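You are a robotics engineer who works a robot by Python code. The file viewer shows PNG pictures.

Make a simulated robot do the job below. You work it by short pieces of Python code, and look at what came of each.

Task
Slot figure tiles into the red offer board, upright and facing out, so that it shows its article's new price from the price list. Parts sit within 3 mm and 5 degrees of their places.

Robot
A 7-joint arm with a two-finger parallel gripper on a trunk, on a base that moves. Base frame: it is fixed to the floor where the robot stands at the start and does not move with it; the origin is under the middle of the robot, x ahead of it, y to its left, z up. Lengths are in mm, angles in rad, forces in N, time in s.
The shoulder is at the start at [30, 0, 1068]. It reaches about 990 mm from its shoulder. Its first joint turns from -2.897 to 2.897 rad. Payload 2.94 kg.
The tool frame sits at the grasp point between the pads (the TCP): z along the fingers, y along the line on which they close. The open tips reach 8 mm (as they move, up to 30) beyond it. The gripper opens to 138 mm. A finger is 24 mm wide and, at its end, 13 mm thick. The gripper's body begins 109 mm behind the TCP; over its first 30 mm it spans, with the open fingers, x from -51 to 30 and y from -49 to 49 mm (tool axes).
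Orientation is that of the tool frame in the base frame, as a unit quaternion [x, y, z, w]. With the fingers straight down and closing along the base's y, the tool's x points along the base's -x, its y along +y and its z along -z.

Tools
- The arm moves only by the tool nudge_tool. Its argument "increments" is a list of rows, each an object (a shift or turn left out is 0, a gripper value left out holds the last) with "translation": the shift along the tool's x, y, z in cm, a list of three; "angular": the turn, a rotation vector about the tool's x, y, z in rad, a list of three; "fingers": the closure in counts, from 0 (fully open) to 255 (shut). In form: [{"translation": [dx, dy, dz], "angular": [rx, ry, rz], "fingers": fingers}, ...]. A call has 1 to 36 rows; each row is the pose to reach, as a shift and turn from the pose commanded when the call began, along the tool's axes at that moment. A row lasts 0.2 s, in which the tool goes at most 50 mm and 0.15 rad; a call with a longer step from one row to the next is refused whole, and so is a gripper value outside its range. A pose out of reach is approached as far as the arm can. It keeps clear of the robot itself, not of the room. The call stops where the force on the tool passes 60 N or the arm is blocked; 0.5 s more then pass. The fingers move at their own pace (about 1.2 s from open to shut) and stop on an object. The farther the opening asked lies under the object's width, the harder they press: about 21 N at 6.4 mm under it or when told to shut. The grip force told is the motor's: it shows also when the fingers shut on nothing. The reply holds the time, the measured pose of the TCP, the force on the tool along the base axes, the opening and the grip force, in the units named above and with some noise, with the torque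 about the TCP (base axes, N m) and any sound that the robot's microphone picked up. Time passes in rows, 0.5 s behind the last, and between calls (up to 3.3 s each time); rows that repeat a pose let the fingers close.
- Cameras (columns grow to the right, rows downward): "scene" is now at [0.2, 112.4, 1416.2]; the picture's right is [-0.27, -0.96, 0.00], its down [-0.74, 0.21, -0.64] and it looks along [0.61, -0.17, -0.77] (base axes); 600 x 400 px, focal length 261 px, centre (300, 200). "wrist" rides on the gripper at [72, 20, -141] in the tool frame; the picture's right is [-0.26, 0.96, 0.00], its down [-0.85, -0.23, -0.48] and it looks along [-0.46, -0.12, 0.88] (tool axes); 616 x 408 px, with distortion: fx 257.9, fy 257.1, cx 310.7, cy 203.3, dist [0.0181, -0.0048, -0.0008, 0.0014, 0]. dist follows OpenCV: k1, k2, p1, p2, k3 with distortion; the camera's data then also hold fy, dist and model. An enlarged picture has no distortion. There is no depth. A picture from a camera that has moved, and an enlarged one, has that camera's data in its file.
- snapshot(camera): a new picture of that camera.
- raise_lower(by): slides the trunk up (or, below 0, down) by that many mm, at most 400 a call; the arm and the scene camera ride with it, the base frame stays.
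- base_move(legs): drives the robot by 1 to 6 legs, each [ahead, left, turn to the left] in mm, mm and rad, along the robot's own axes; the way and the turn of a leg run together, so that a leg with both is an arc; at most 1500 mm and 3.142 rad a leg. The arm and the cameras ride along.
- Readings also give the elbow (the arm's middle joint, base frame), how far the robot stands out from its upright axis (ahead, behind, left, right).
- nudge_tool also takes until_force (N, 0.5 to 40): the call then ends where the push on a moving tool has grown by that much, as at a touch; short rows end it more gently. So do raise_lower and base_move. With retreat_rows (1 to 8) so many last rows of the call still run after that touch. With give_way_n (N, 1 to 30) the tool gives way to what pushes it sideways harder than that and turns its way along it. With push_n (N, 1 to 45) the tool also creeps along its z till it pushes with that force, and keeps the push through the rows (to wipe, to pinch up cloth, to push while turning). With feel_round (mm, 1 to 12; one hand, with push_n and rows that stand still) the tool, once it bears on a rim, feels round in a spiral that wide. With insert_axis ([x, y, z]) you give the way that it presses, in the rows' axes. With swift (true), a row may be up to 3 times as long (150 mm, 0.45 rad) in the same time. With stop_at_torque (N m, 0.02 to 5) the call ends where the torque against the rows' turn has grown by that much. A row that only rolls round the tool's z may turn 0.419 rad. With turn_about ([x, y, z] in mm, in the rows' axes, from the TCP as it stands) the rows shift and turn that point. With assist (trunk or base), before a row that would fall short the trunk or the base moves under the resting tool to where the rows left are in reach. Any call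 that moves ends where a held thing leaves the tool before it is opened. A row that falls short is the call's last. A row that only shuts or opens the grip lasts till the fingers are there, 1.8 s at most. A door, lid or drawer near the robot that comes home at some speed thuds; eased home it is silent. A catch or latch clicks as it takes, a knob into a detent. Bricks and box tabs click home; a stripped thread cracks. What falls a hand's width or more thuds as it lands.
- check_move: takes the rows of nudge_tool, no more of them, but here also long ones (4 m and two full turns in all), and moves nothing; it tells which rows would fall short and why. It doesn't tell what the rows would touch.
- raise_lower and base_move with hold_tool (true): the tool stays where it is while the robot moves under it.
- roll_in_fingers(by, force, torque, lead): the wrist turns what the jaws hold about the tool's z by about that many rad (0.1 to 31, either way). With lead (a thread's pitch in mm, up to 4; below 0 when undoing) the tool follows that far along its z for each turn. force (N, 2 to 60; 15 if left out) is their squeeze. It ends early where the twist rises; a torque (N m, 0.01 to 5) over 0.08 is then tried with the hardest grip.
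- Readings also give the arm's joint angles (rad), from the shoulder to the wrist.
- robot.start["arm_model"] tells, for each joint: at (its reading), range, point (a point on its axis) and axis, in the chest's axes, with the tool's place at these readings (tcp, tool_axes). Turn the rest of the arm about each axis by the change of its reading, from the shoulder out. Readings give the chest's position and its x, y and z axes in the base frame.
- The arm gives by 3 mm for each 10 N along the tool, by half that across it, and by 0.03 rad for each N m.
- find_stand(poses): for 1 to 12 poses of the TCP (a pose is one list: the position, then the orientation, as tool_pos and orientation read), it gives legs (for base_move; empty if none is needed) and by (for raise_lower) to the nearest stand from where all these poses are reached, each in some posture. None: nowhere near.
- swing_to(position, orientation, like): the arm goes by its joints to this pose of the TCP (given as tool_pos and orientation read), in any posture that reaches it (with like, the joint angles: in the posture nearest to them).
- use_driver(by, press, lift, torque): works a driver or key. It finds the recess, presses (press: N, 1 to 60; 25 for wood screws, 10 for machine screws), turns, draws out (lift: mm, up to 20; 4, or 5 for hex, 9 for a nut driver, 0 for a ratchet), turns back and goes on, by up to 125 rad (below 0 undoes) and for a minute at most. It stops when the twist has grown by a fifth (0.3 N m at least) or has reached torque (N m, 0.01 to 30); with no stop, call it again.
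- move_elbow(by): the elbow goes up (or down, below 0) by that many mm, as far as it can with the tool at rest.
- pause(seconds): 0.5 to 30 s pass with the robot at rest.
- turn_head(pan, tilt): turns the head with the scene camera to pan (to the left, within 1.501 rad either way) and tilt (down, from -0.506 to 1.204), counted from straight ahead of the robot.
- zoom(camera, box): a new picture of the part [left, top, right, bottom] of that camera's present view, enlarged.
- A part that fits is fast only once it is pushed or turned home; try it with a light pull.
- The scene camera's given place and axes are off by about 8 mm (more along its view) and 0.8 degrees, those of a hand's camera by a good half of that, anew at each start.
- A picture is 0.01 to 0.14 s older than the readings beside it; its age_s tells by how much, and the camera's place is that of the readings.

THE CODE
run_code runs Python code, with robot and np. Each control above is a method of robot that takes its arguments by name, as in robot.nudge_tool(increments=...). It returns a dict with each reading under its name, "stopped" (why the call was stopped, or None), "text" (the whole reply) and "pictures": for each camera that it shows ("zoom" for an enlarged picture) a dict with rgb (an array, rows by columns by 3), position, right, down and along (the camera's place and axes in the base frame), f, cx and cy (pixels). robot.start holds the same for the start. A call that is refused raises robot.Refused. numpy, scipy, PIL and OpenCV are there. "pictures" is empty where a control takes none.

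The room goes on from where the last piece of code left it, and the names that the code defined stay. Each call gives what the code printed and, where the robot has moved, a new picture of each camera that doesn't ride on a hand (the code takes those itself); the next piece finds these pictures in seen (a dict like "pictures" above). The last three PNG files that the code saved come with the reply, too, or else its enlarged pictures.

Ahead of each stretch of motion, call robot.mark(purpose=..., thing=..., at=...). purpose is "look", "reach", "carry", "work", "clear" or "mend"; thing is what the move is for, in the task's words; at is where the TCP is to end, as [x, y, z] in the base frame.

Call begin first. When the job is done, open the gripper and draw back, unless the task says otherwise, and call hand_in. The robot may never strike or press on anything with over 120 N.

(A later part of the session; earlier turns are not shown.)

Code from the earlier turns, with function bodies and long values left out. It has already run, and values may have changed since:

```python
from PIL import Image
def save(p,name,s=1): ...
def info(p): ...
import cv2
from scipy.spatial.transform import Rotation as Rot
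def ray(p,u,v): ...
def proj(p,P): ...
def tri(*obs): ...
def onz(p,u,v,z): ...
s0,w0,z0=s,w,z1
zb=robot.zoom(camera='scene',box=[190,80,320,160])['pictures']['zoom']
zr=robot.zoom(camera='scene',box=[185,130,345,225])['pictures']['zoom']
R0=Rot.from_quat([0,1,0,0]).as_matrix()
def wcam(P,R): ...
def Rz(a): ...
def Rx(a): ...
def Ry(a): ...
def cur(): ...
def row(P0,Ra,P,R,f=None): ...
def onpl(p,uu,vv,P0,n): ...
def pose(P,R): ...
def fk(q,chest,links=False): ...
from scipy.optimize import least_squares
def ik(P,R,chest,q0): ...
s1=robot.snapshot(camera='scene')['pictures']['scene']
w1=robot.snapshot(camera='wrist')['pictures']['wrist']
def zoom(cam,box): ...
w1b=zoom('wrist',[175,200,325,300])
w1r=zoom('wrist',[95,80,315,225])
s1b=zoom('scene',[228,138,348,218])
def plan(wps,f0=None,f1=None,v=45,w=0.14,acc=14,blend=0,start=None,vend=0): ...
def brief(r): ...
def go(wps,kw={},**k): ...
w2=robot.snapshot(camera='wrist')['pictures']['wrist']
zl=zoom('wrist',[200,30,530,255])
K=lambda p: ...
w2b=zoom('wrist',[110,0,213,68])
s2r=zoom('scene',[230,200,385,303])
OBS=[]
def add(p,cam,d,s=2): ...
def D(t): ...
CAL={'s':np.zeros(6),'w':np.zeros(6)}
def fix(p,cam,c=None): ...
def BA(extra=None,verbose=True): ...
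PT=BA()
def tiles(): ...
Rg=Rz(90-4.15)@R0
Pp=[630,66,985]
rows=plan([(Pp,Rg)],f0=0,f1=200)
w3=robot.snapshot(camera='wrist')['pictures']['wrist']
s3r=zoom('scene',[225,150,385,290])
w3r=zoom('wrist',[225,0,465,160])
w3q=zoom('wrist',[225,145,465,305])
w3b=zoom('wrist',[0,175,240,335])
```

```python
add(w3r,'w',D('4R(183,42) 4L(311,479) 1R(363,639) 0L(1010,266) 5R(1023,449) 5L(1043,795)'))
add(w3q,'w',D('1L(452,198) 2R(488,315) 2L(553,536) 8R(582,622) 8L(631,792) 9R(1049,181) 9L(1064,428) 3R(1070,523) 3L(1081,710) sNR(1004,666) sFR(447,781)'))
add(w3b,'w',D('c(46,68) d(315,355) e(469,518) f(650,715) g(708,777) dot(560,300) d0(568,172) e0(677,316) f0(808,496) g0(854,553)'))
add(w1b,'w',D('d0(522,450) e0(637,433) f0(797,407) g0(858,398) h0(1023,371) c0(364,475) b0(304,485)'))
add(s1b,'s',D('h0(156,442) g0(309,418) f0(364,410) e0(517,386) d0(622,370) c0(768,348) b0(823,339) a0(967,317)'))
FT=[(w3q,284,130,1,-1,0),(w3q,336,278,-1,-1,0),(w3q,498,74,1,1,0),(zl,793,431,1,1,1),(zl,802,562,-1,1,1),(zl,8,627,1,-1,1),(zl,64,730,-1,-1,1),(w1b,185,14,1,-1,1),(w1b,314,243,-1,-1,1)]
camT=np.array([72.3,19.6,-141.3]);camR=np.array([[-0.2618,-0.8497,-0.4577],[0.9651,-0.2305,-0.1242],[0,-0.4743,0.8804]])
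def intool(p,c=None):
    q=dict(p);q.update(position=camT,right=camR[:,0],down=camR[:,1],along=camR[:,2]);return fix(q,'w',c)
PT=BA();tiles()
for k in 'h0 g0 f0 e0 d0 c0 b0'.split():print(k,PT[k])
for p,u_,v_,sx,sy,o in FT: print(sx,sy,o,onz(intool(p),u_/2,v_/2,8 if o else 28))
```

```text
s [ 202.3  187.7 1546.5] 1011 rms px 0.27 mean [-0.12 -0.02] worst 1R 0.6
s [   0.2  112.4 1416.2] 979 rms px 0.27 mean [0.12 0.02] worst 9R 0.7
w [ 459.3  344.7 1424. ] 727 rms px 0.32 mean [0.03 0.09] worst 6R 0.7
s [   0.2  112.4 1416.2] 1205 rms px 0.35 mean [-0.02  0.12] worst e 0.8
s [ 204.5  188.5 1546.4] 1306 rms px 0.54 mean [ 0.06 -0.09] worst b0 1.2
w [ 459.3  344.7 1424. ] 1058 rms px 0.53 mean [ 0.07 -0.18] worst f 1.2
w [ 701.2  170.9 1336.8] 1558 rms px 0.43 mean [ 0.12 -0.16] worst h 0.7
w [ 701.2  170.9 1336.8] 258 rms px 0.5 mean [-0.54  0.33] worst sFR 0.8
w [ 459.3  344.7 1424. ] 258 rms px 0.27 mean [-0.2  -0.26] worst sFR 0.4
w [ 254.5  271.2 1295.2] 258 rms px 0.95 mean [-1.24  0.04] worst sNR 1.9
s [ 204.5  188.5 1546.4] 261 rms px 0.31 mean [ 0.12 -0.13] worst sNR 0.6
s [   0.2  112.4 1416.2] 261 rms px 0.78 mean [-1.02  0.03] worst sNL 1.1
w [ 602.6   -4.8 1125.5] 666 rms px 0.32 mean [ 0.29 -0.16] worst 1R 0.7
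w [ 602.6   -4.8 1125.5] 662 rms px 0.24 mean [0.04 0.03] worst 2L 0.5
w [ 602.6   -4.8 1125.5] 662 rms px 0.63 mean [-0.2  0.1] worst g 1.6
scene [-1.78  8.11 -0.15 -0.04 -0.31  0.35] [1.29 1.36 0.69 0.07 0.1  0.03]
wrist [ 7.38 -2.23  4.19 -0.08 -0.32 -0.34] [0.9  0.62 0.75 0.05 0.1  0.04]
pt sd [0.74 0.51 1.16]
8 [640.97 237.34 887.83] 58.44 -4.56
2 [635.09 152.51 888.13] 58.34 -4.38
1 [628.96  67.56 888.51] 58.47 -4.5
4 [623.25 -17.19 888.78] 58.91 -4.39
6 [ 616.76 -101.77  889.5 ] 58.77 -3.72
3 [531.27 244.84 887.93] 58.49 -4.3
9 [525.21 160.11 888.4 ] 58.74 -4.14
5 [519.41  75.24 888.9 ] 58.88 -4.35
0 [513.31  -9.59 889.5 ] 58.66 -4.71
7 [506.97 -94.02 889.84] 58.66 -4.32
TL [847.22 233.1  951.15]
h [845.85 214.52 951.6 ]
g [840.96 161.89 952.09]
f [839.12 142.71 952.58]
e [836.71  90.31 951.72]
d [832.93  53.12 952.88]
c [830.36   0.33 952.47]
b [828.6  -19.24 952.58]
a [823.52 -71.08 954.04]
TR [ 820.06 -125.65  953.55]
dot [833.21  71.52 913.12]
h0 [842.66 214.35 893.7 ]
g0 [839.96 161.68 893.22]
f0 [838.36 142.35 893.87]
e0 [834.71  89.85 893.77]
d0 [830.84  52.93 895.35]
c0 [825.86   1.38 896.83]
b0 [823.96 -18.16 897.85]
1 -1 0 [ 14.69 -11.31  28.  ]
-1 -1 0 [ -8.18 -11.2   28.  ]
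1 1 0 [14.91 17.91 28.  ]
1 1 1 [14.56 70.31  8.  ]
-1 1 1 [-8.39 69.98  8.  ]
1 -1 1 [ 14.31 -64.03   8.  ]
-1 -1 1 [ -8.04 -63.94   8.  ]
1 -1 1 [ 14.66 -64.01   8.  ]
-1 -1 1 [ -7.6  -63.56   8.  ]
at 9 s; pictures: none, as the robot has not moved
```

```python
PO={}
def key(p): return tuple(np.round(p['position'],1))
def fix(p,cam,c=None,po=None):
    c=CAL[cam] if c is None else c
    c=c+(PO.get(key(p),0) if po is None else po)
    M=np.stack([p['right'],p['down'],p['along']],1);M2=M@Rot.from_rotvec(c[3:]).as_matrix()
    q=dict(p);q.update(position=p['position']+M@c[:3],right=M2[:,0],down=M2[:,1],along=M2[:,2]);return q
def BA(verbose=False,sp=0.8,sr=0.0015,extra=None):
    names=sorted({o[2] for o in OBS});names=[n for n in names if len({key(o[0]) for o in OBS if o[2]==n})>1]
    X0=np.array([tri(*[(fix(o[0],o[1]),o[3],o[4]) for o in OBS if o[2]==n])[0] for n in names])
    groups={}
    for o in OBS:
        if o[2] in names: groups.setdefault(id(o[0]),[]).append(o)
    keys=sorted({key(o[0]) for o in OBS});nk=len(keys);o0=15+6*nk
    G=[(g[0][0],g[0][1],keys.index(key(g[0][0])),[names.index(o[2]) for o in g],np.array([o[3:] for o in g])) for g in groups.values()]
    def f(x,rep=False):
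        c={'s':x[:6],'w':x[6:12]};wx,z0_,z1_=x[12:15];po=x[15:o0].reshape(-1,6);X=x[o0:].reshape(-1,3);res=[]
        for p,cam,ki,idx,uv in G:
            e=proj(fix(p,cam,c[cam],po[ki]),X[idx])-uv
            dist=np.linalg.norm(X[idx]-p['position'],axis=1)[:,None]
            sig=np.hypot(0.4,0.15*p['f']/dist)*(2 if 'dist' in p else 1)
            if rep: print(cam,p['position'],round(p['f']),'rms',np.sqrt((e**2).mean()).round(2),'worst',names[idx[int(np.abs(e).max(1).argmax())]],np.abs(e).max().round(1),po[ki]*[1,1,1,57,57,57])
            res.append((e/sig).ravel())
        for p,u_,v_,sx,sy,o in FT:
            q=dict(p);q.update(position=camT,right=camR[:,0],down=camR[:,1],along=camR[:,2])
            Q=onz(fix(q,'w',c['w'],0),u_/2,v_/2,z1_ if o else z0_)
            res.append((Q[:2]-[sx*wx,sy*(68.95 if o else 14.85)])/[0.5,1.5 if o else 0.5])
        res+=[x[:3]/[6,6,10],x[3:6]/0.01,x[6:9]/[3.5,3.5,6],x[9:12]/0.006,[(wx-11.5)/1,(z0_-28)/3,(z1_-8)/1.5],(po/[sp,sp,sp,sr,sr,sr]).ravel()]
        if extra: res.append(extra(dict(zip(names,X))))
        return np.concatenate(res)
    s=least_squares(f,np.r_[CAL['s'],CAL['w'],11.5,28,8,np.zeros(6*nk),X0.ravel()],x_scale='jac',loss='soft_l1',f_scale=2,max_nfev=25)
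    f(s.x,verbose);CAL['s']=s.x[:6];CAL['w']=s.x[6:12]
    PO.update(zip(keys,s.x[15:o0].reshape(-1,6)))
    sd=np.sqrt(np.diag(np.linalg.inv(s.jac.T@s.jac)))
    k=np.array([1,1,1,57.3,57.3,57.3])
    print('scene',CAL['s']*k,sd[:6]*k);print('wrist',CAL['w']*k,sd[6:12]*k);print('finger',s.x[12:15],'pt sd',sd[o0:].reshape(-1,3).mean(0),'cost',s.cost)
    return dict(zip(names,s.x[o0:].reshape(-1,3)))
PT=BA(True);tiles()
for k in 'h0 g0 f0 e0 d0 c0 b0 sNR sNL'.split():print(k,PT[k])
for p,u_,v_,sx,sy,o in FT: print(sx,sy,o,onz(intool(p),u_/2,v_/2,8 if o else 28))
```

```text
s [ 202.3  187.7 1546.5] 1011 rms 0.24 worst 3R 0.6 [-0.13 -0.06  0.   -0.01 -0.    0.05]
s [   0.2  112.4 1416.2] 979 rms 0.26 worst 9R 0.6 [ 0.2  -0.32 -0.36 -0.03 -0.03  0.03]
w [ 459.3  344.7 1424. ] 727 rms 0.27 worst 6R 0.7 [ 0.84 -0.08  0.14  0.05  0.11 -0.04]
s [   0.2  112.4 1416.2] 1205 rms 0.33 worst e 0.8 [ 0.2  -0.32 -0.36 -0.03 -0.03  0.03]
s [ 204.5  188.5 1546.4] 1306 rms 0.52 worst b0 1.1 [-0.1   0.42  0.35  0.04  0.02 -0.07]
w [ 459.3  344.7 1424. ] 1058 rms 0.49 worst TL 1.6 [ 0.84 -0.08  0.14  0.05  0.11 -0.04]
w [ 701.2  170.9 1336.8] 1558 rms 0.27 worst h 0.4 [ 0.09 -0.28  0.4  -0.02 -0.01  0.01]
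w [ 701.2  170.9 1336.8] 258 rms 0.4 worst sFR 0.9 [ 0.09 -0.28  0.4  -0.02 -0.01  0.01]
w [ 459.3  344.7 1424. ] 258 rms 0.3 worst sNL 0.7 [ 0.84 -0.08  0.14  0.05  0.11 -0.04]
w [ 254.5  271.2 1295.2] 258 rms 0.36 worst sNR 0.6 [-0.26  0.06  0.07 -0.01 -0.02 -0.  ]
s [ 204.5  188.5 1546.4] 261 rms 0.22 worst sNL 0.3 [-0.1   0.42  0.35  0.04  0.02 -0.07]
s [   0.2  112.4 1416.2] 261 rms 0.41 worst sNR 0.9 [ 0.2  -0.32 -0.36 -0.03 -0.03  0.03]
w [ 602.6   -4.8 1125.5] 666 rms 0.2 worst 4R 0.4 [-0.13 -0.22 -1.08 -0.02 -0.07  0.02]
w [ 602.6   -4.8 1125.5] 662 rms 0.19 worst 2L 0.6 [-0.13 -0.22 -1.08 -0.02 -0.07  0.02]
w [ 602.6   -4.8 1125.5] 662 rms 0.48 worst f0 1.3 [-0.13 -0.22 -1.08 -0.02 -0.07  0.02]
scene [-1.29  2.27 -1.94 -0.04 -0.42  0.35] [1.6  1.63 1.9  0.11 0.13 0.12]
wrist [ 5.06  0.84  0.64 -0.31 -0.23 -0.36] [0.5  0.65 1.37 0.1  0.12 0.1 ]
finger [11.73 28.53  7.83] pt sd [1.05 1.02 1.88] cost 84.15613500253544
8 [643.37 237.5  894.47] 58.33 -4.46
2 [637.67 152.8  894.43] 58.24 -4.27
1 [631.66  67.95 894.5 ] 58.4 -4.43
4 [626.01 -16.71 894.56] 58.82 -4.38
6 [ 620.23 -101.48  894.52] 58.85 -3.5
3 [533.84 244.87 894.55] 58.36 -4.2
9 [527.93 160.27 894.71] 58.65 -4.06
5 [522.25  75.52 894.94] 58.8 -4.27
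0 [516.47  -9.31 895.  ] 58.79 -4.19
7 [510.6  -93.93 894.66] 58.81 -4.05
TL [848.81 233.23 957.85]
h [847.53 214.75 958.21]
g [843.33 162.21 958.41]
f [841.65 143.01 958.76]
e [839.41  90.66 957.63]
d [835.81  53.44 958.59]
c [833.5    0.59 957.87]
b [831.64 -18.84 958.16]
a [827.75 -70.98 958.85]
TR [ 824.73 -125.75  958.03]
dot [836.03  71.94 918.98]
h0 [845.57 214.54 899.27]
g0 [842.4  162.08 899.65]
f0 [840.81 142.79 900.24]
e0 [837.41  90.33 899.82]
d0 [833.68  53.41 901.18]
c0 [829.09   1.76 902.42]
b0 [827.23 -17.77 903.42]
sNR [532.31 357.84 800.51]
sNL [559.85 774.93 803.62]
1 -1 0 [ 11.94 -14.84  28.  ]
-1 -1 0 [-11.65 -14.72  28.  ]
1 1 0 [12.2  15.24 28.  ]
1 1 1 [11.75 69.35  8.  ]
-1 1 1 [-12.01  69.07   8.  ]
1 -1 1 [ 11.34 -69.47   8.  ]
-1 -1 1 [-11.81 -69.41   8.  ]
1 -1 1 [ 11.7  -69.45   8.  ]
-1 -1 1 [-11.35 -69.02   8.  ]
at 9 s; pictures: none, as the robot has not moved
```

```python
def T(*obs): 
    return tri(*[(fix(p,c),u/2,v/2) for p,c,u,v in obs])
yaw=-3.87;RB=Rz(yaw)
def b(P): return RB.T@np.array(P)
def Tb(*obs):
    X,e=T(*obs);return b(X),e
for k in 'TL h g f e d c b a TR dot h0 g0 f0 e0 d0 1L 1R 6L 6R 9L 9R 0L 0R'.split():print(k,b(PT[k]))
print('back front L',Tb((w2b,'w',576,343),(w1b,'w',1085,542),(s1b,'s',59,279)))
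print('back rear L',Tb((w2b,'w',528,358),(w1b,'w',1086,556),(s1b,'s',57,269)))
print('rack FL',Tb((s2r,'s',72,727),(w1r,'w',1104,79),(zr,'s',83,702)))
print('rack BL',Tb((s2r,'s',47,336),(w1r,'w',1189,478),(w3q,'w',519,608)))
def onb(p,c,u,v,ax,val):
    o,d=ray(fix(p,c),u/2,v/2);o=b(o);d=b(d);return o+d*(val-o[ax])/d[ax]
for z in (966,968,970,972):
    print(z,onb(w3b,'w',0,210,2,z),onb(w3b,'w',611,820,2,z),onb(w3b,'w',0,243,2,z),onb(w3b,'w',581,820,2,z))
w3p=zoom('wrist',[40,225,130,285]);save(w3p,'z1.png',2)
w3e=zoom('wrist',[310,215,425,290]);save(w3e,'z2.png',2)
s3e=zoom('scene',[230,245,300,295]);save(s3e,'z3.png',2)
```

```text
TL [831.14 289.98 957.85]
h [831.1  271.46 958.21]
g [830.46 218.75 958.41]
f [830.08 199.49 958.76]
e [831.38 147.11 957.63]
d [830.3  109.73 958.59]
c [831.56  56.85 957.87]
b [831.02  37.34 958.16]
a [830.65 -14.95 958.85]
TR [831.34 -69.8  958.03]
dot [829.27 128.2  918.98]
h0 [829.16 271.12 899.27]
g0 [829.54 218.56 899.65]
f0 [829.26 199.21 900.24]
e0 [829.41 146.64 899.82]
d0 [828.17 109.56 901.18]
1L [625.92 139.63 894.45]
1R [625.35  81.23 894.55]
6L [625.47 -29.97 894.96]
6R [625.85 -88.81 894.07]
9L [516.   224.86 894.72]
9R [515.81 166.21 894.7 ]
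0L [516.09  54.96 895.24]
0R [515.76  -3.83 894.77]
back front L (array([840.33, 289.71, 967.96]), [0.2, 0.4, 0.5])
back rear L (array([844.85, 289.59, 968.67]), [0.4, 0.5, 0.1])
rack FL (array([486.83, 324.41, 802.65]), [0.2, 0.1, 0.2])
rack BL (array([655.21, 324.33, 803.4 ]), [0.1, 0.3, 0.2])
966 [845.24  72.46 966.  ] [845.59 217.21 966.  ] [849.98  77.04 966.  ] [851.31 215.69 966.  ]
968 [842.14  72.02 968.  ] [842.48 214.96 968.  ] [846.82  76.54 968.  ] [848.13 213.47 968.  ]
970 [839.04  71.58 970.  ] [839.38 212.72 970.  ] [843.66  76.05 970.  ] [844.96 211.24 970.  ]
972 [835.94  71.15 972.  ] [836.27 210.47 972.  ] [840.5   75.56 972.  ] [841.78 209.02 972.  ]
at 9 s; pictures: z1.png, z2.png, z3.png
```

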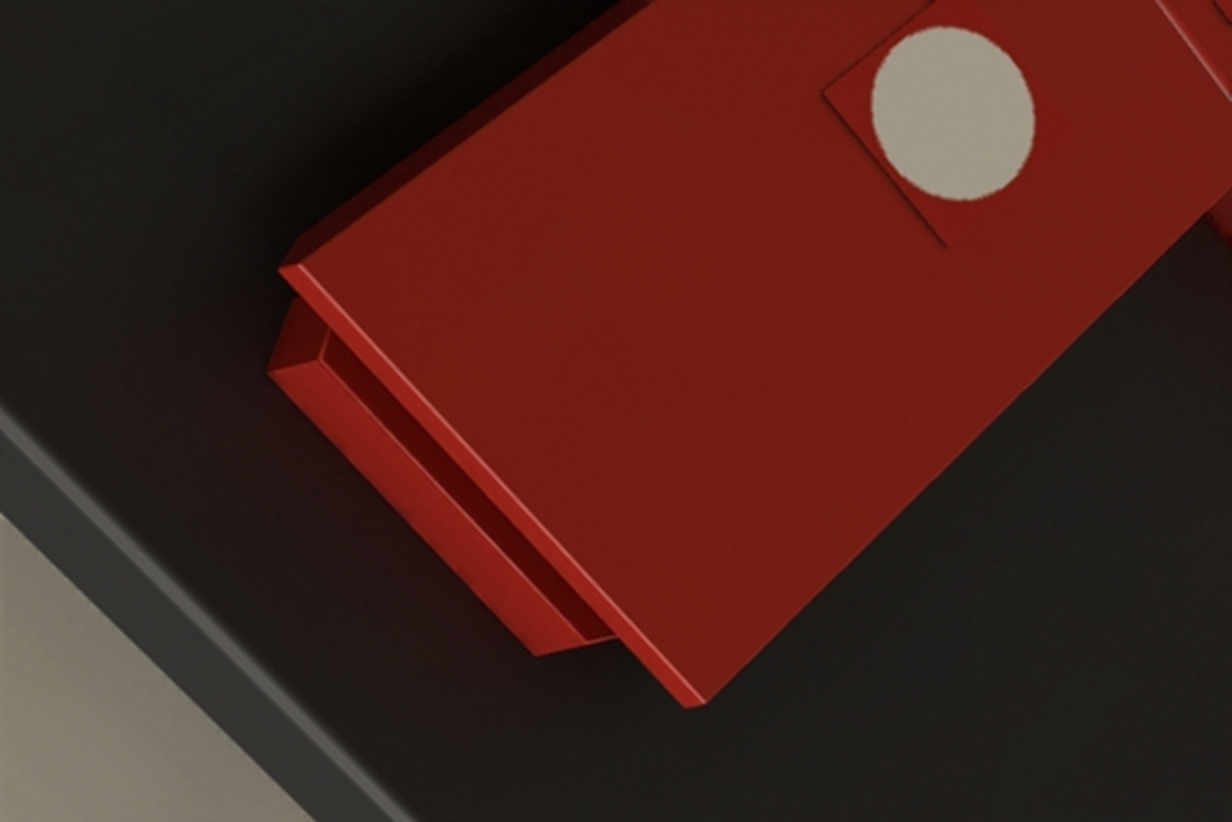

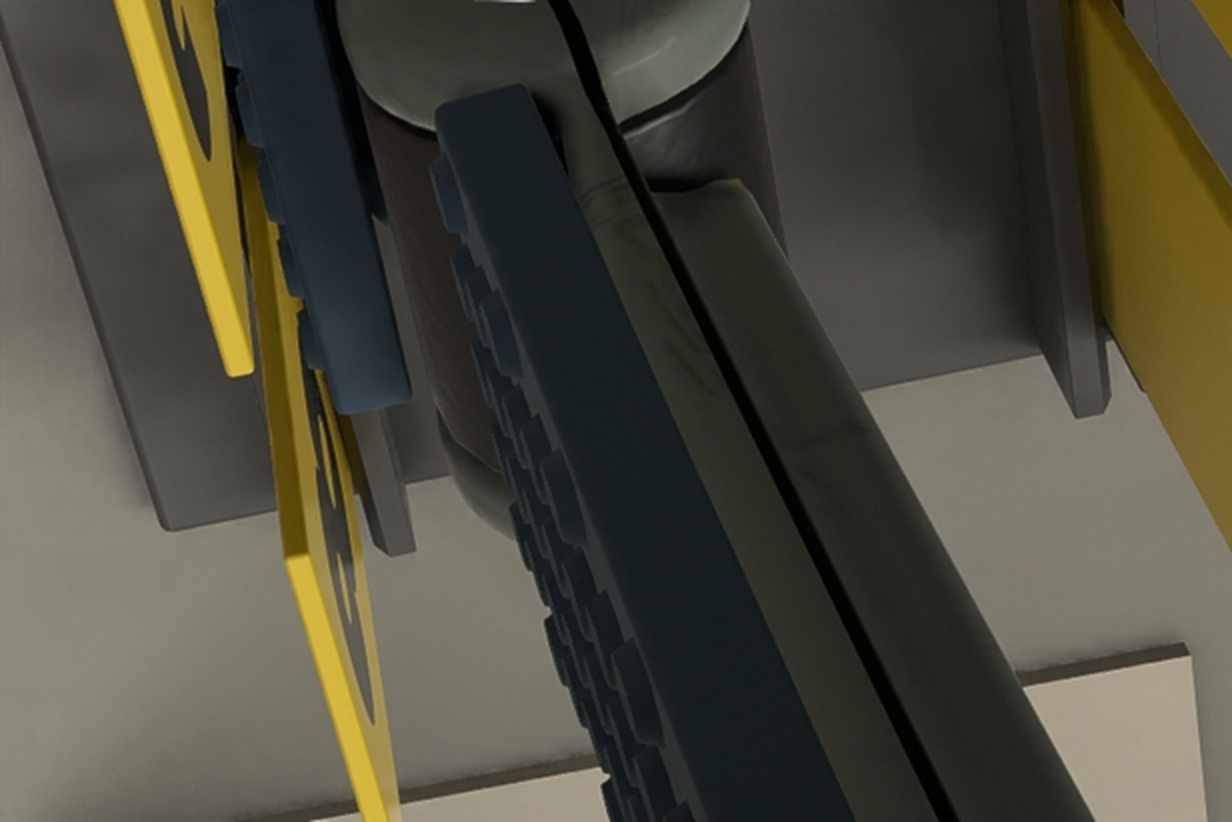

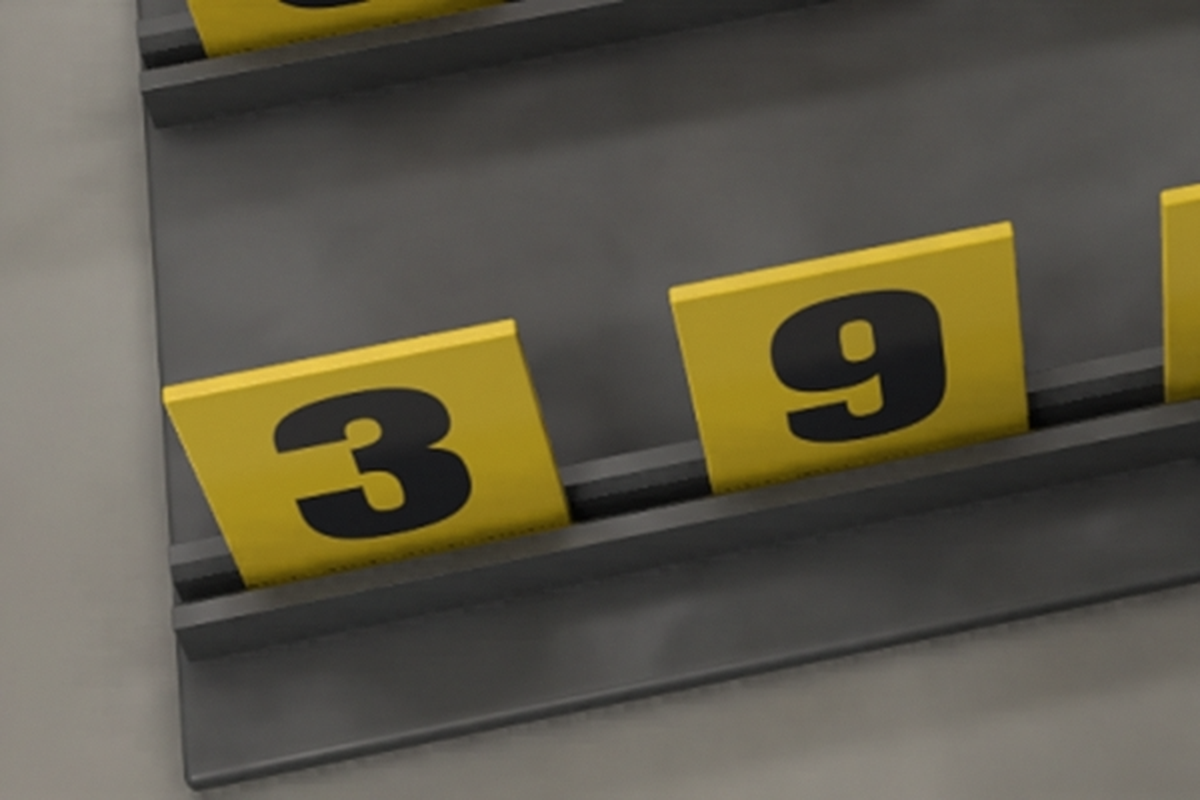

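```python
U,_,Vt=np.linalg.svd(camR);camR=U@Vt
def snap(c='wrist'): return robot.snapshot(camera=c)['pictures'][c]
def toolof(p):
    R=np.stack([p['right'],p['down'],p['along']],1)@camR.T;R=Rot.from_matrix(R).as_matrix()
    return p['position']-R@camT,R
def cur(): return toolof(snap())
Rg=Rz(90+yaw)@R0
def where():
    P,R=cur();print('TCP board-frame',b(P),'rot err deg (board axes)',np.degrees(b(Rot.from_matrix(R@Rg.T).as_rotvec())))
where()
ZG=907.
def W(x,y,z): return RB@np.array([x,y,z],float)
G1=W(625.7,110.4,ZG)
robot.mark(purpose='reach',thing='figure tile 1',at=G1.tolist())
rows=plan([(G1,Rg)],f0=200,f1=220,v=30,acc=8)
rows.append(dict(rows[-1],fingers=255))
r=robot.nudge_tool(increments=rows);brief(r);where()
w4=snap();save(w4,'w.png',2)
w4t=zoom('wrist',[215,50,425,260]);save(w4t,'z1.png',2)
save(zoom('scene',[265,200,345,253]),'z2.png',2)
```

```text
TCP board-frame [622.45 108.68 984.64] rot err deg (board axes) [ 0.29 -0.21 -0.62]
{'stopped': None, 'time': 11.7, 'tool_pos': [633.1, 65.5, 907.9], 'orientation': [-0.683, 0.73, -0.003, -0.003], 'wrist_force': [-0.7, -0.4, -0.2], 'ft_torque': [0.01, 0.02, -0.02], 'opening': 2.6, 'grip_force': 18.3, 'joint angles': [0.778, 0.82, 0.916, 2.142, -1.058, 0.738, -0.639], 'chest position': [203.0, 75.9, 1198.7]} {"joints allow a turn about the tool's z of": [5.585, -2.443]}
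TCP board-frame [628.1  109.73 909.08] rot err deg (board axes) [-0.22 -0.18  0.13]
at 12 s; pictures: scene, w.png, z1.png, z2.png
```

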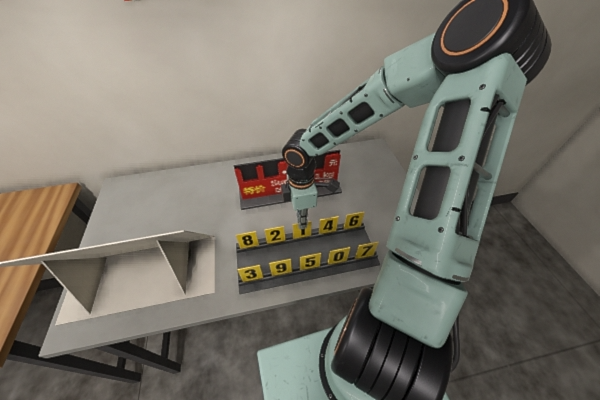

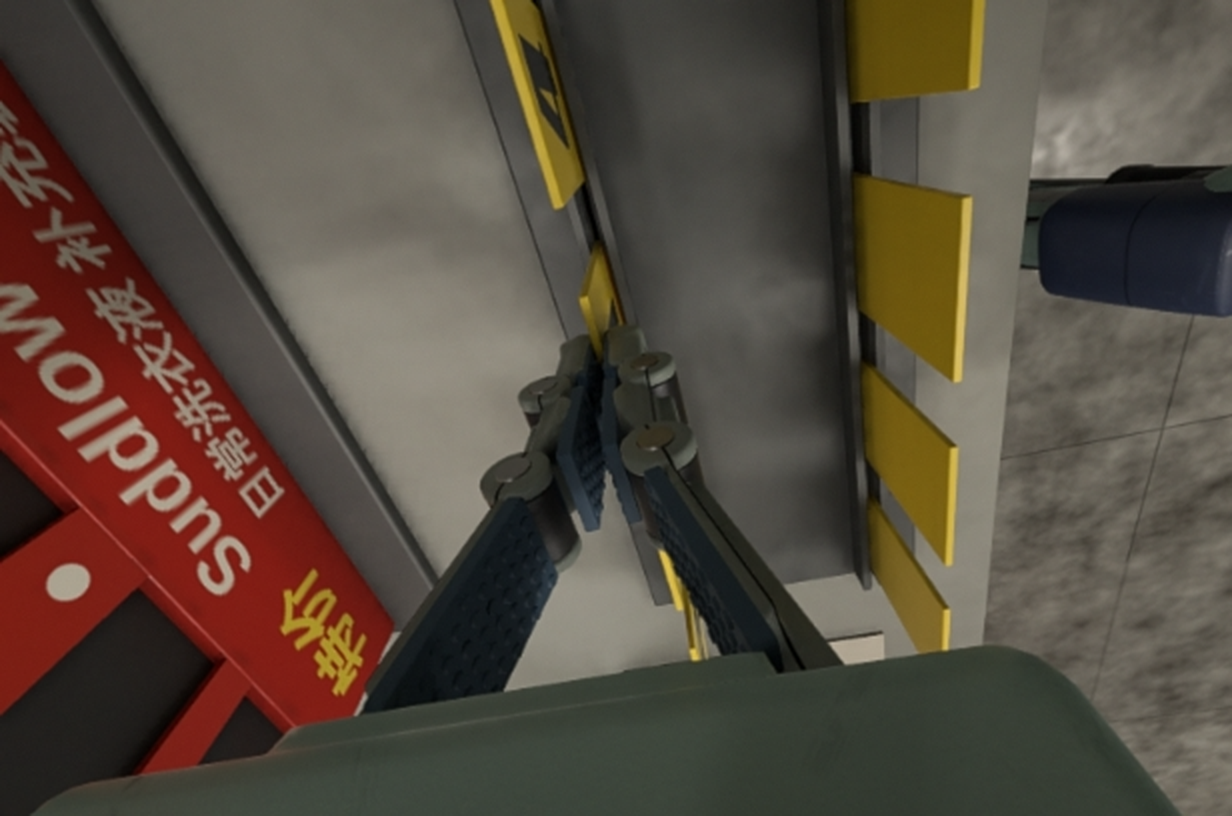

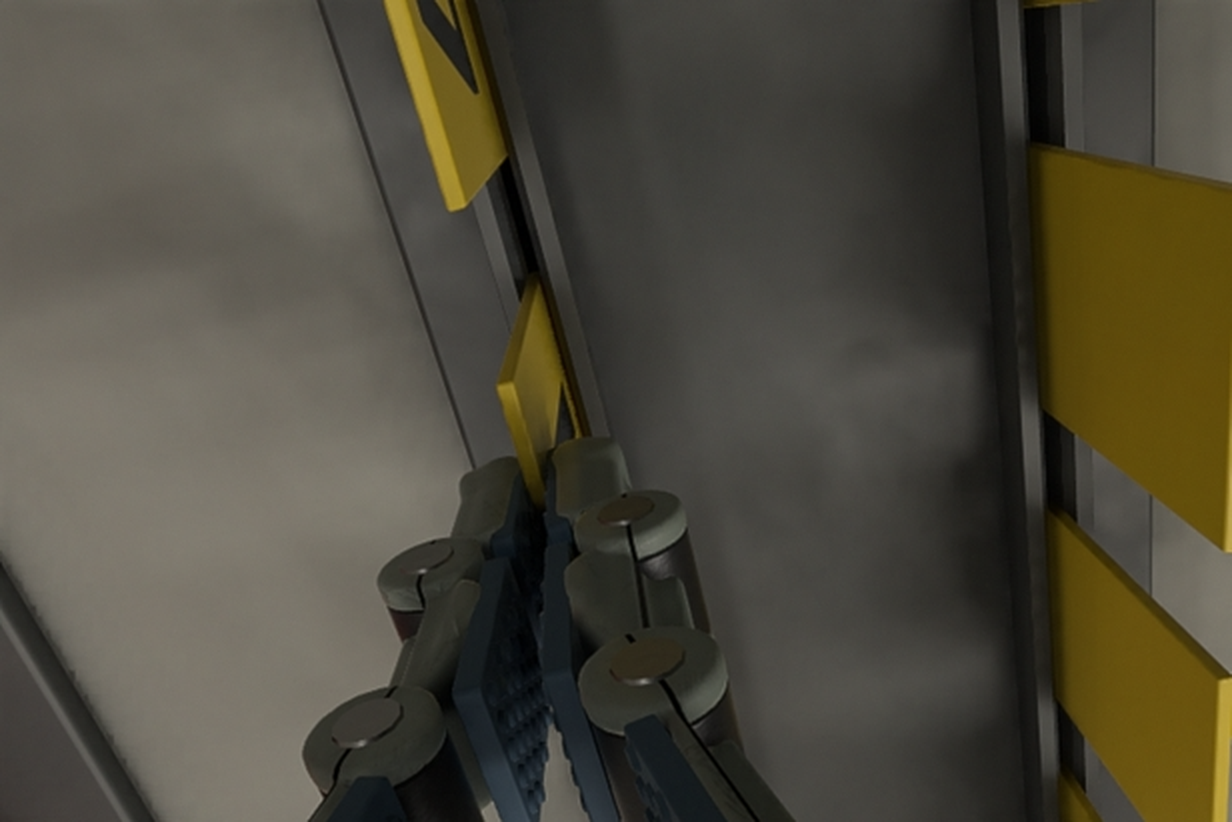

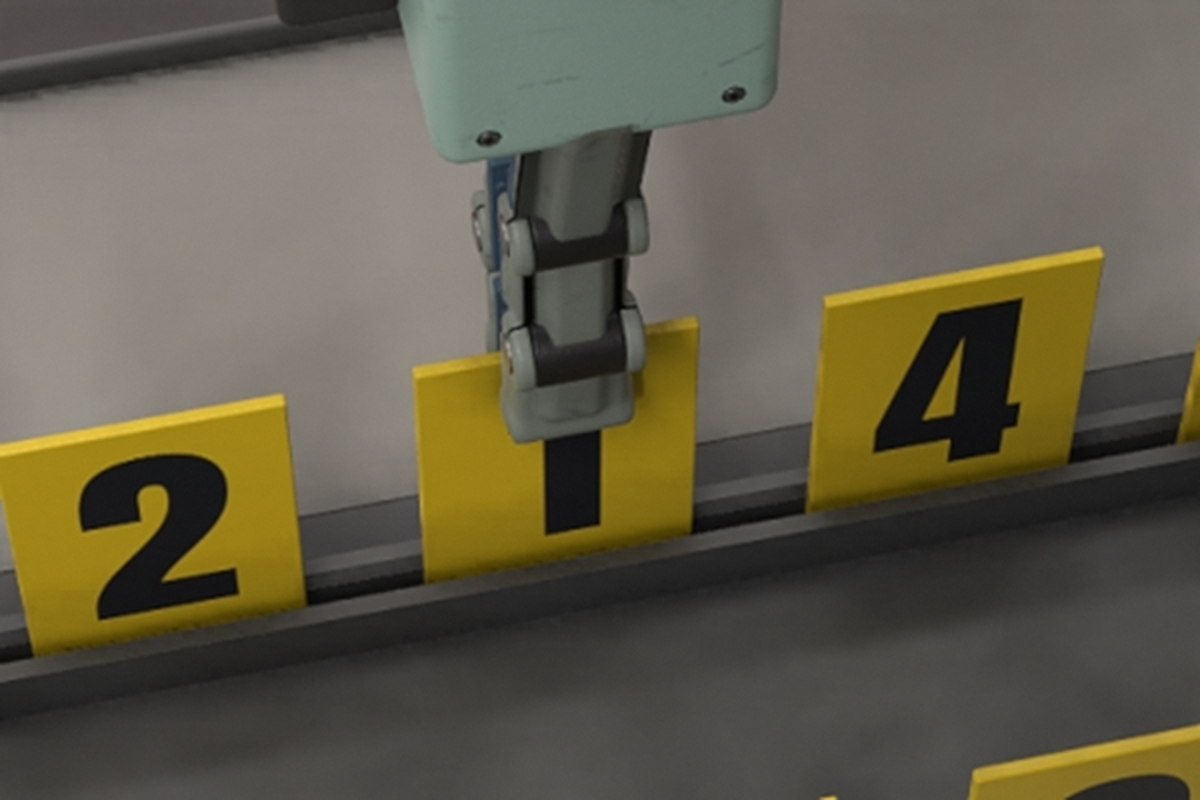

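```python
add(w4t,'w',D('4L(457,210)'))
add(w4,'w',D('dot(68,582), 0L(974,89), 5R(967,196), 5L(957,381), 9R(953,448), 9L(948,565), 3R(945,610)'))
Pg,Rgg=cur();g=b(Pg)
H1=W(836.5,244.5,1086)
robot.mark(purpose='carry',thing='figure tile 1',at=H1.tolist())
wps=[(W(g[0],g[1],990),Rgg),(W(780,215,1098),Rg),(H1,Rg)]
print(robot.check_move(increments=plan(wps,blend=50,v=40,acc=10))['text'])
r=go(wps,blend=50,v=40,acc=10);where()
w5=snap();save(w5,'w.png',2)
w5t=zoom('wrist',[240,85,370,175]);save(w5t,'z1.png',2)
s5=zoom('scene',[215,125,305,185]);save(s5,'z2.png',2)
```

```text
every row is in reach
{'stopped': 'stopped in row 4: the held thing left the tool; the commanded pose is now the measured one', 'time': 13.0, 'tool_pos': [649.5, 74.4, 993.0], 'orientation': [-0.683, 0.73, -0.003, -0.003], 'wrist_force': [-0.2, 0.0, -0.4], 'ft_torque': [0.02, -0.01, 0.03], 'opening': 0.1, 'grip_force': 16.9, 'joint angles': [0.881, 0.716, 1.122, 2.068, -0.85, 0.918, -0.78], 'chest position': [203.1, 75.8, 1198.2]} {"joints allow a turn about the tool's z of": [5.411, -2.443], 'stopped in row 4': 'the held thing left the tool; the commanded pose is now the measured one'}
TCP board-frame [643.09 120.33 992.22] rot err deg (board axes) [-0.35 -0.19  0.08]
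at 13 s; pictures: scene, w.png, z1.png, z2.png
```

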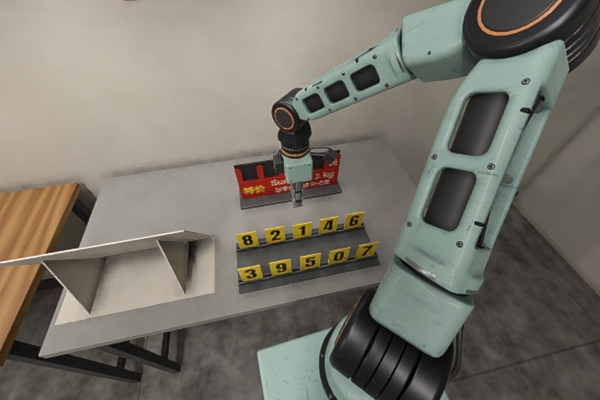

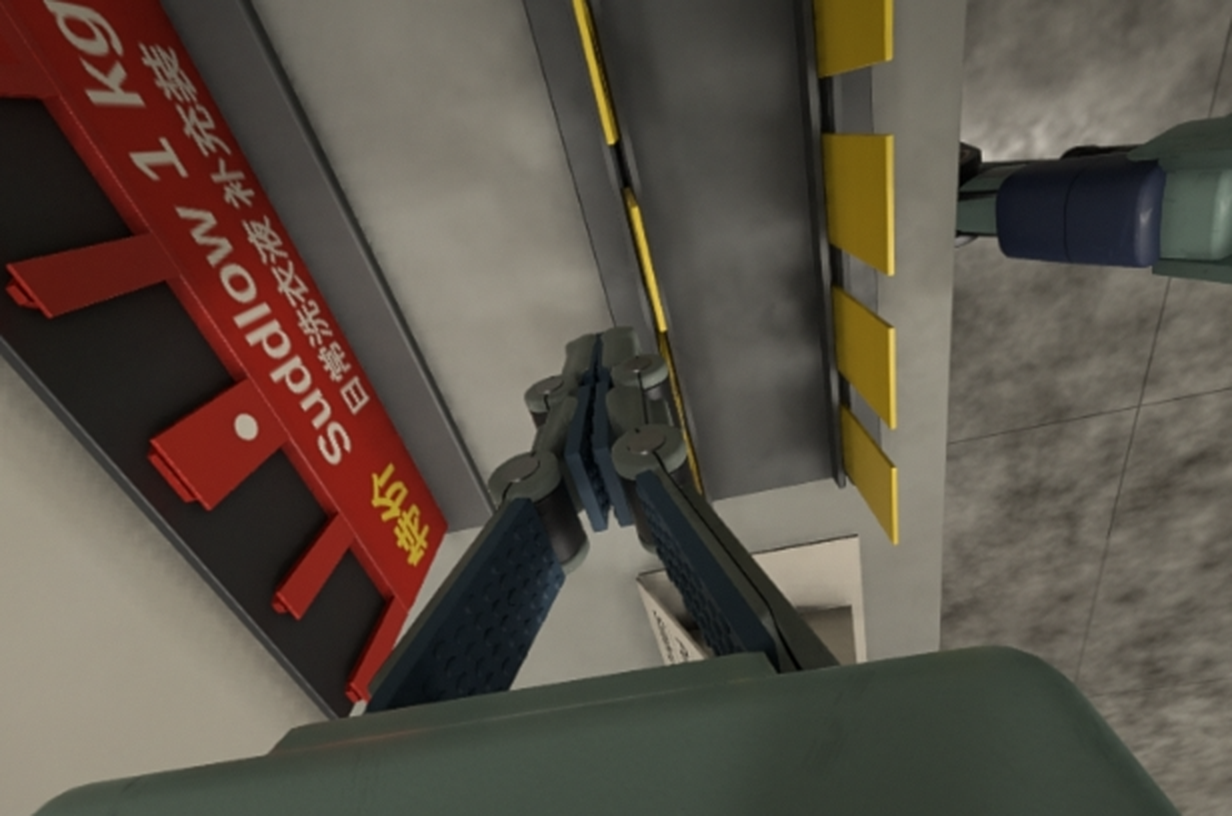

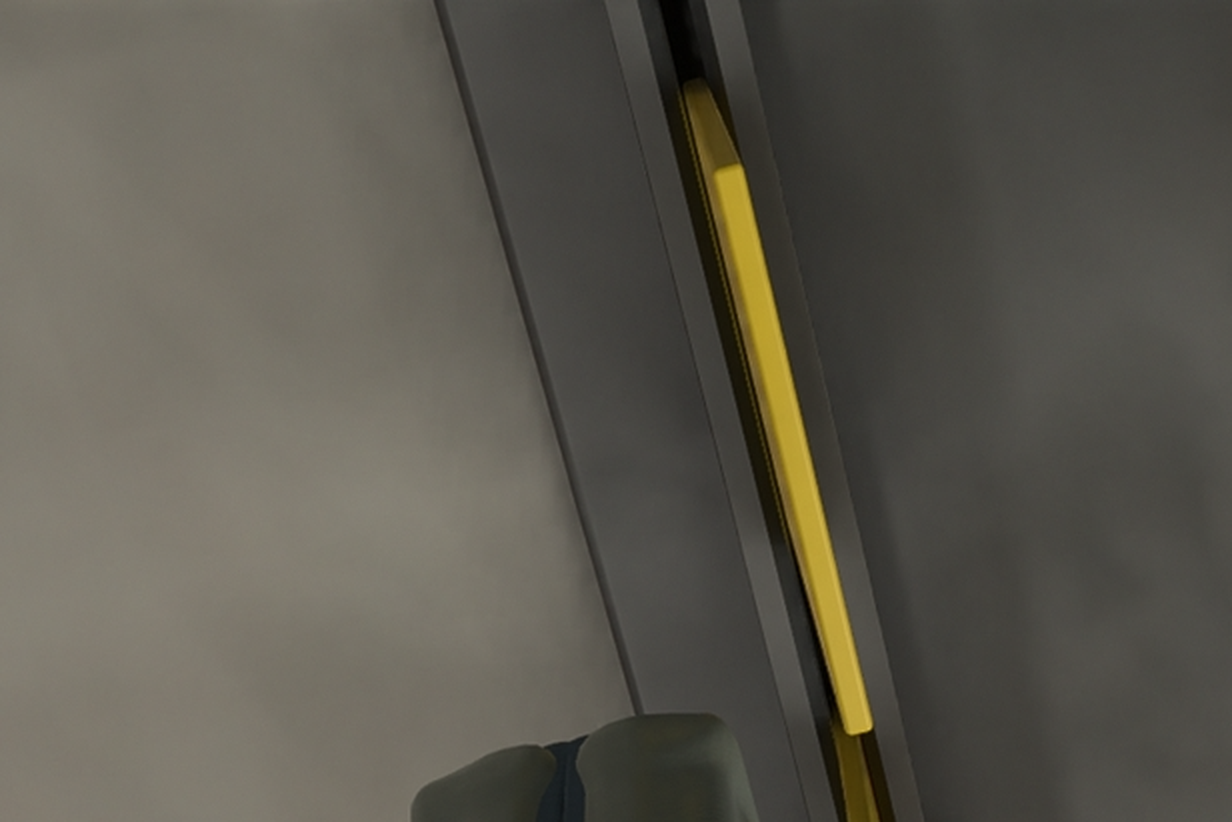

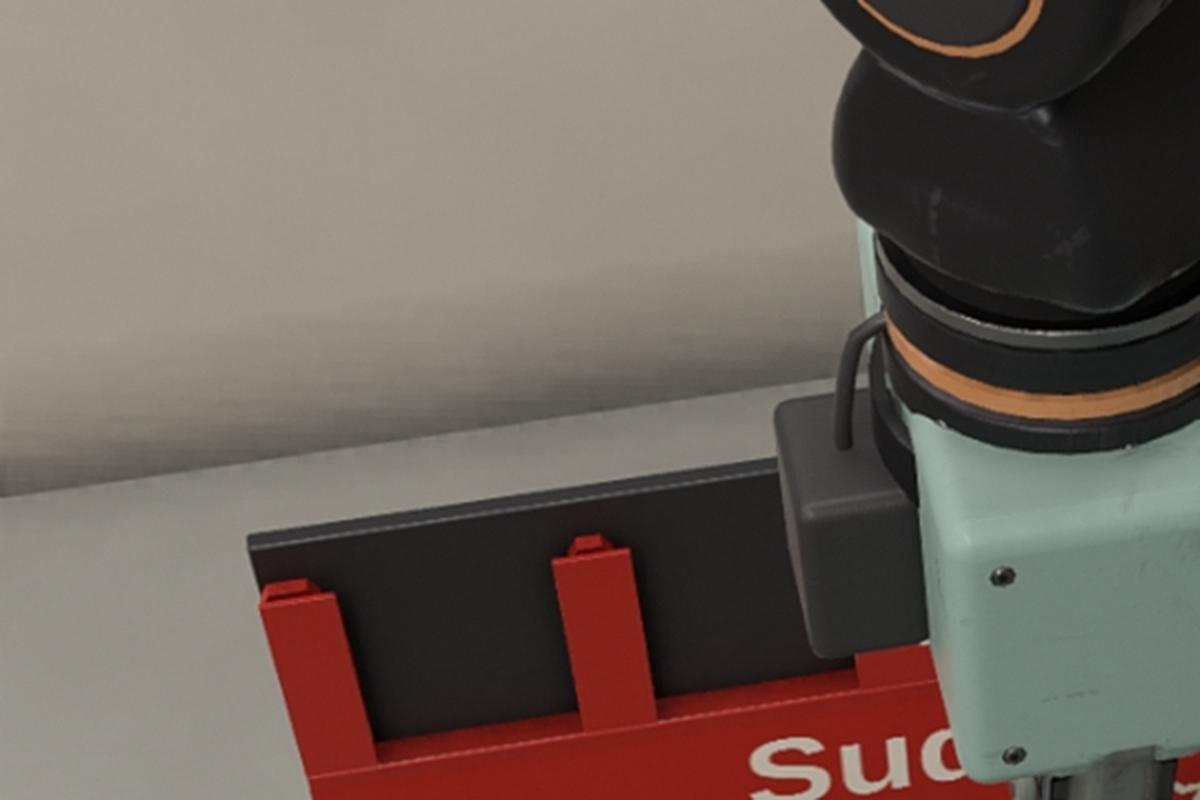

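```python
print(r['text'])
print('1R',onb(w5t,'w',729,168,2,894.6),'1L',onb(w5t,'w',861,734,2,894.6))
print('gripped 1R',onb(w4t,'w',505,384,2,894.6),'4L',onb(w4t,'w',457,210,2,894.6),b(PT['4L']))
for k,(u_,v_) in D('4L(613,145) 0L(889,59) 5R(889,135) 5L(891,275) 9R(892,328) 9L(893,428) 3R(894,467) 3L(896,544)').items(): print(k,onb(w5,'w',u_,v_,2,894.6),b(PT[k]))
Image.fromarray(w4t['rgb'][120:400,170:370].astype('uint8')).resize((800,1120),Image.LANCZOS).point(lambda v:min(255,v*1.7)).save('z1.png')
z=zoom('wrist',[215,50,425,260])
Image.fromarray(z['rgb'][120:400,170:370].astype('uint8')).resize((800,1120),Image.LANCZOS).point(lambda v:min(255,v*1.7)).save('z2.png')
save(zoom('scene',[255,185,350,250]),'z3.png',2)
```

```text
time: 13.0
tool_pos: [649.5, 74.4, 993.0]
orientation: [-0.683, 0.73, -0.003, -0.003]
wrist_force: [-0.2, 0.0, -0.4]
ft_torque: [0.02, -0.01, 0.03]
opening: 0.1
grip_force: 16.9
joint angles: [0.881, 0.716, 1.122, 2.068, -0.85, 0.918, -0.78]
elbow: [411.8, -96.3, 1462.4]
joints allow a turn about the tool's z of: [5.411, -2.443]
trunk travel left (down, up): [-418.0, 35.0]
robot x, y, heading: [205.5, 76.0, -0.004]
stands out: [499.0, 283.0, 283.0, 283.0]
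chest position: [203.1, 75.8, 1198.2]
chest axes: [[1.0, -0.0015, -0.0001], [0.0015, 1.0, 0.0001], [0.0001, -0.0001, 1.0]]
head pan, tilt: [-0.274, 0.88]
stopped in row 4: the held thing left the tool; the commanded pose is now the measured one
1R [623.32  81.13 894.6 ] 1L [623.62 139.75 894.6 ]
gripped 1R [628.49  81.42 894.6 ] 4L [627.75  54.96 894.6 ] [625.98  54.99 894.58]
4L [626.13  55.63 894.6 ] [625.98  54.99 894.58]
0L [517.12  55.02 894.6 ] [516.09  54.96 895.24]
5R [517.43  81.31 894.6 ] [515.76  81.19 894.93]
5L [517.41 139.8  894.6 ] [516.17 140.   894.94]
9R [517.36 166.16 894.6 ] [515.81 166.21 894.7 ]
9L [517.84 223.92 894.6 ] [516.   224.86 894.72]
3R [517.78 249.98 894.6 ] [515.93 251.16 894.52]
3L [517.73 308.56 894.6 ] [516.27 309.52 894.58]
at 13 s; pictures: z1.png, z2.png, z3.png
```

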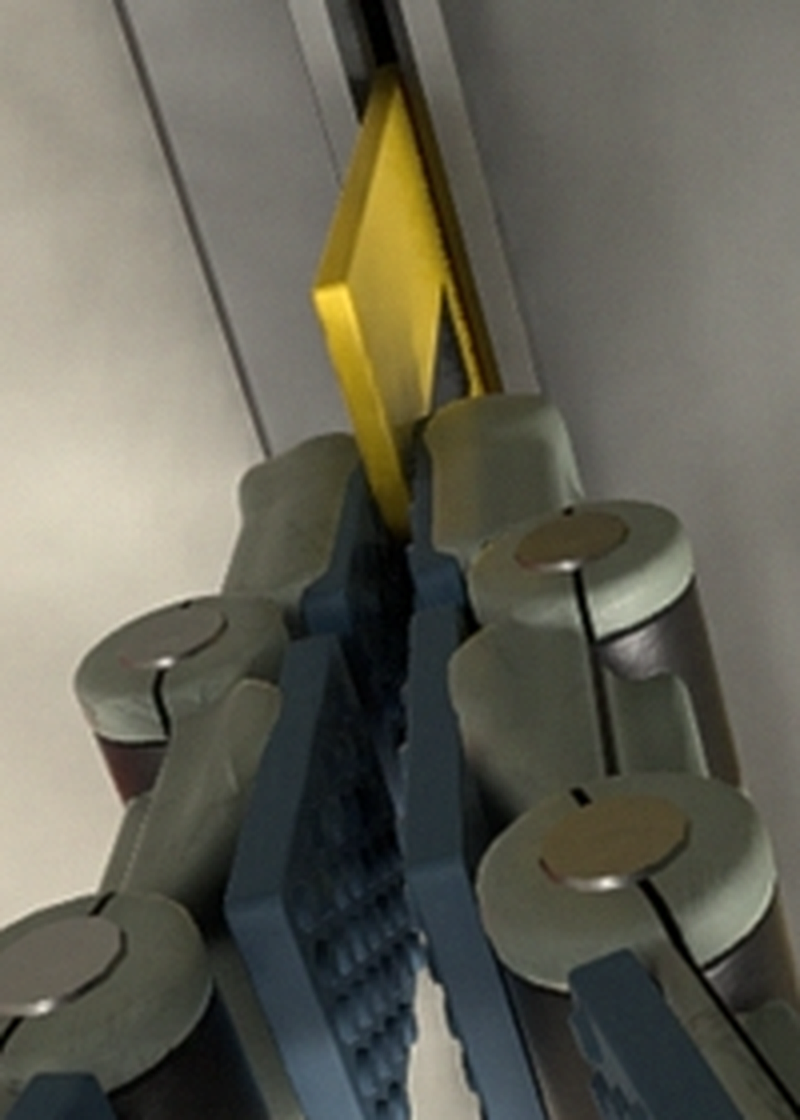

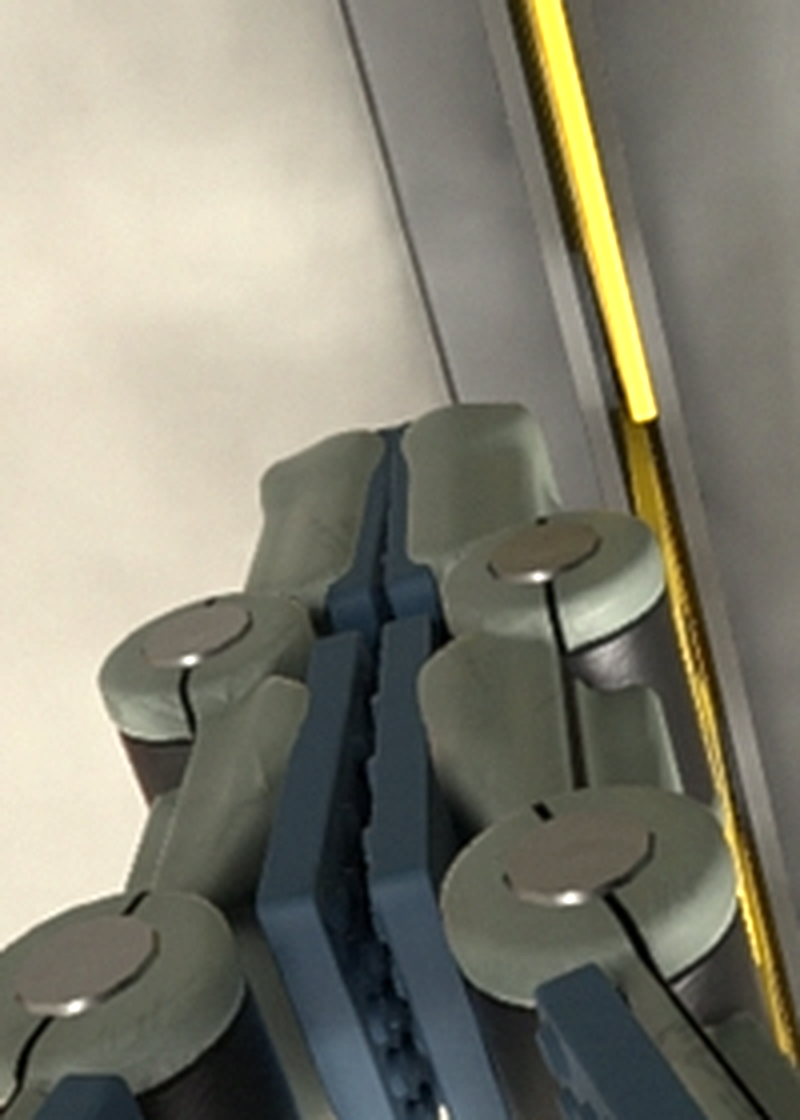

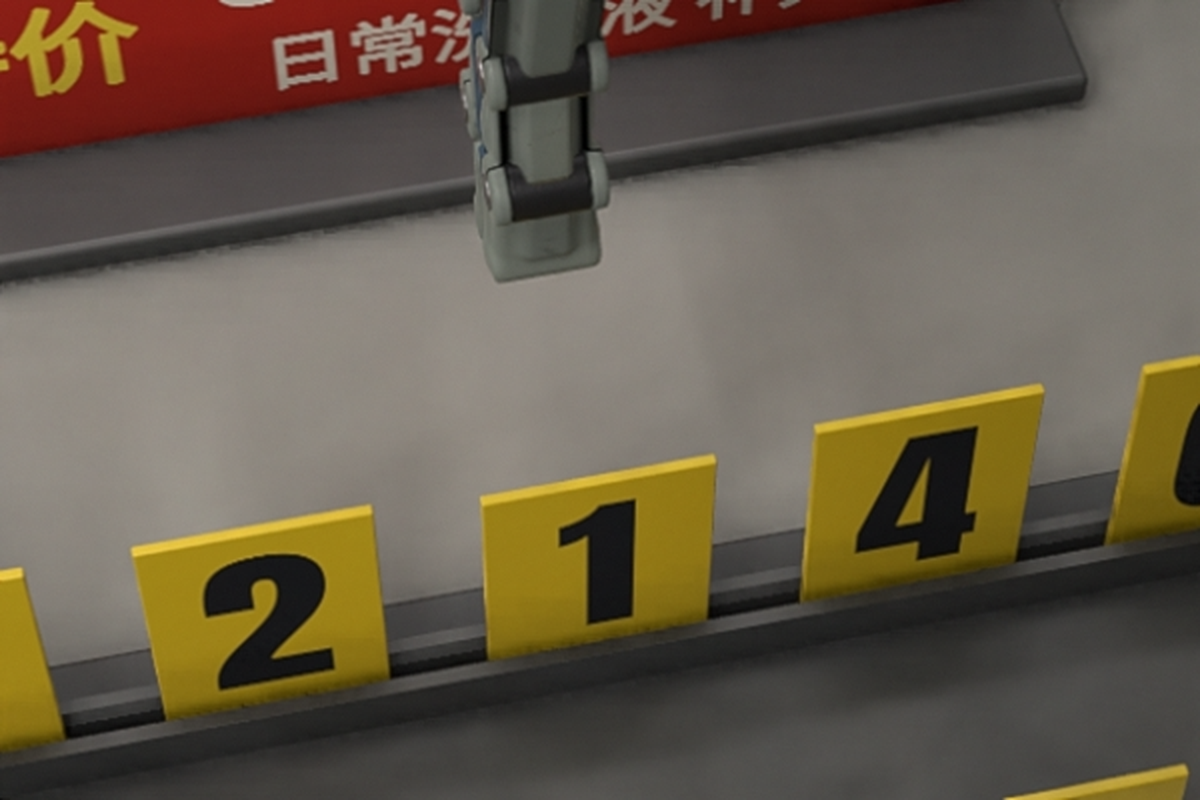

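```python
s5r=zoom('scene',[230,200,385,303]);print(s5r['position'],s2r['position'])
def homog(pa,pb,z=850):
    # warp pb into pa's view, by the plane at height z
    uv=np.float32([[0,0],[600,0],[600,400],[0,400]]);X=np.array([onz(pa,*q,z) for q in uv])
    return cv2.getPerspectiveTransform(np.float32(proj(pb,X)),uv)
Bw=cv2.warpPerspective(s5r['rgb'].astype('uint8'),homog(s2r,s5r),(600,400),flags=cv2.INTER_CUBIC)
d=np.clip(128+2*(Bw.astype(int)-s2r['rgb'].astype(int)),0,255).astype('uint8')
Image.fromarray(d).resize((1200,800)).save('z1.png')
w5g=zoom('wrist',[265,50,368,118]);Image.fromarray(w5g['rgb'].astype('uint8')).resize((1232,822),Image.LANCZOS).point(lambda v:min(255,v*1.8)).save('z2.png')
w5r=zoom('wrist',[270,0,510,160]);save(w5r,'z3.png',2)
w5b=zoom('wrist',[0,200,225,365]);w5c=zoom('wrist',[0,100,180,220])
```

```text
[ 202.6  187.5 1546.6] [ 202.3  187.7 1546.5]
at 13 s; pictures: z1.png, z2.png, z3.png
```

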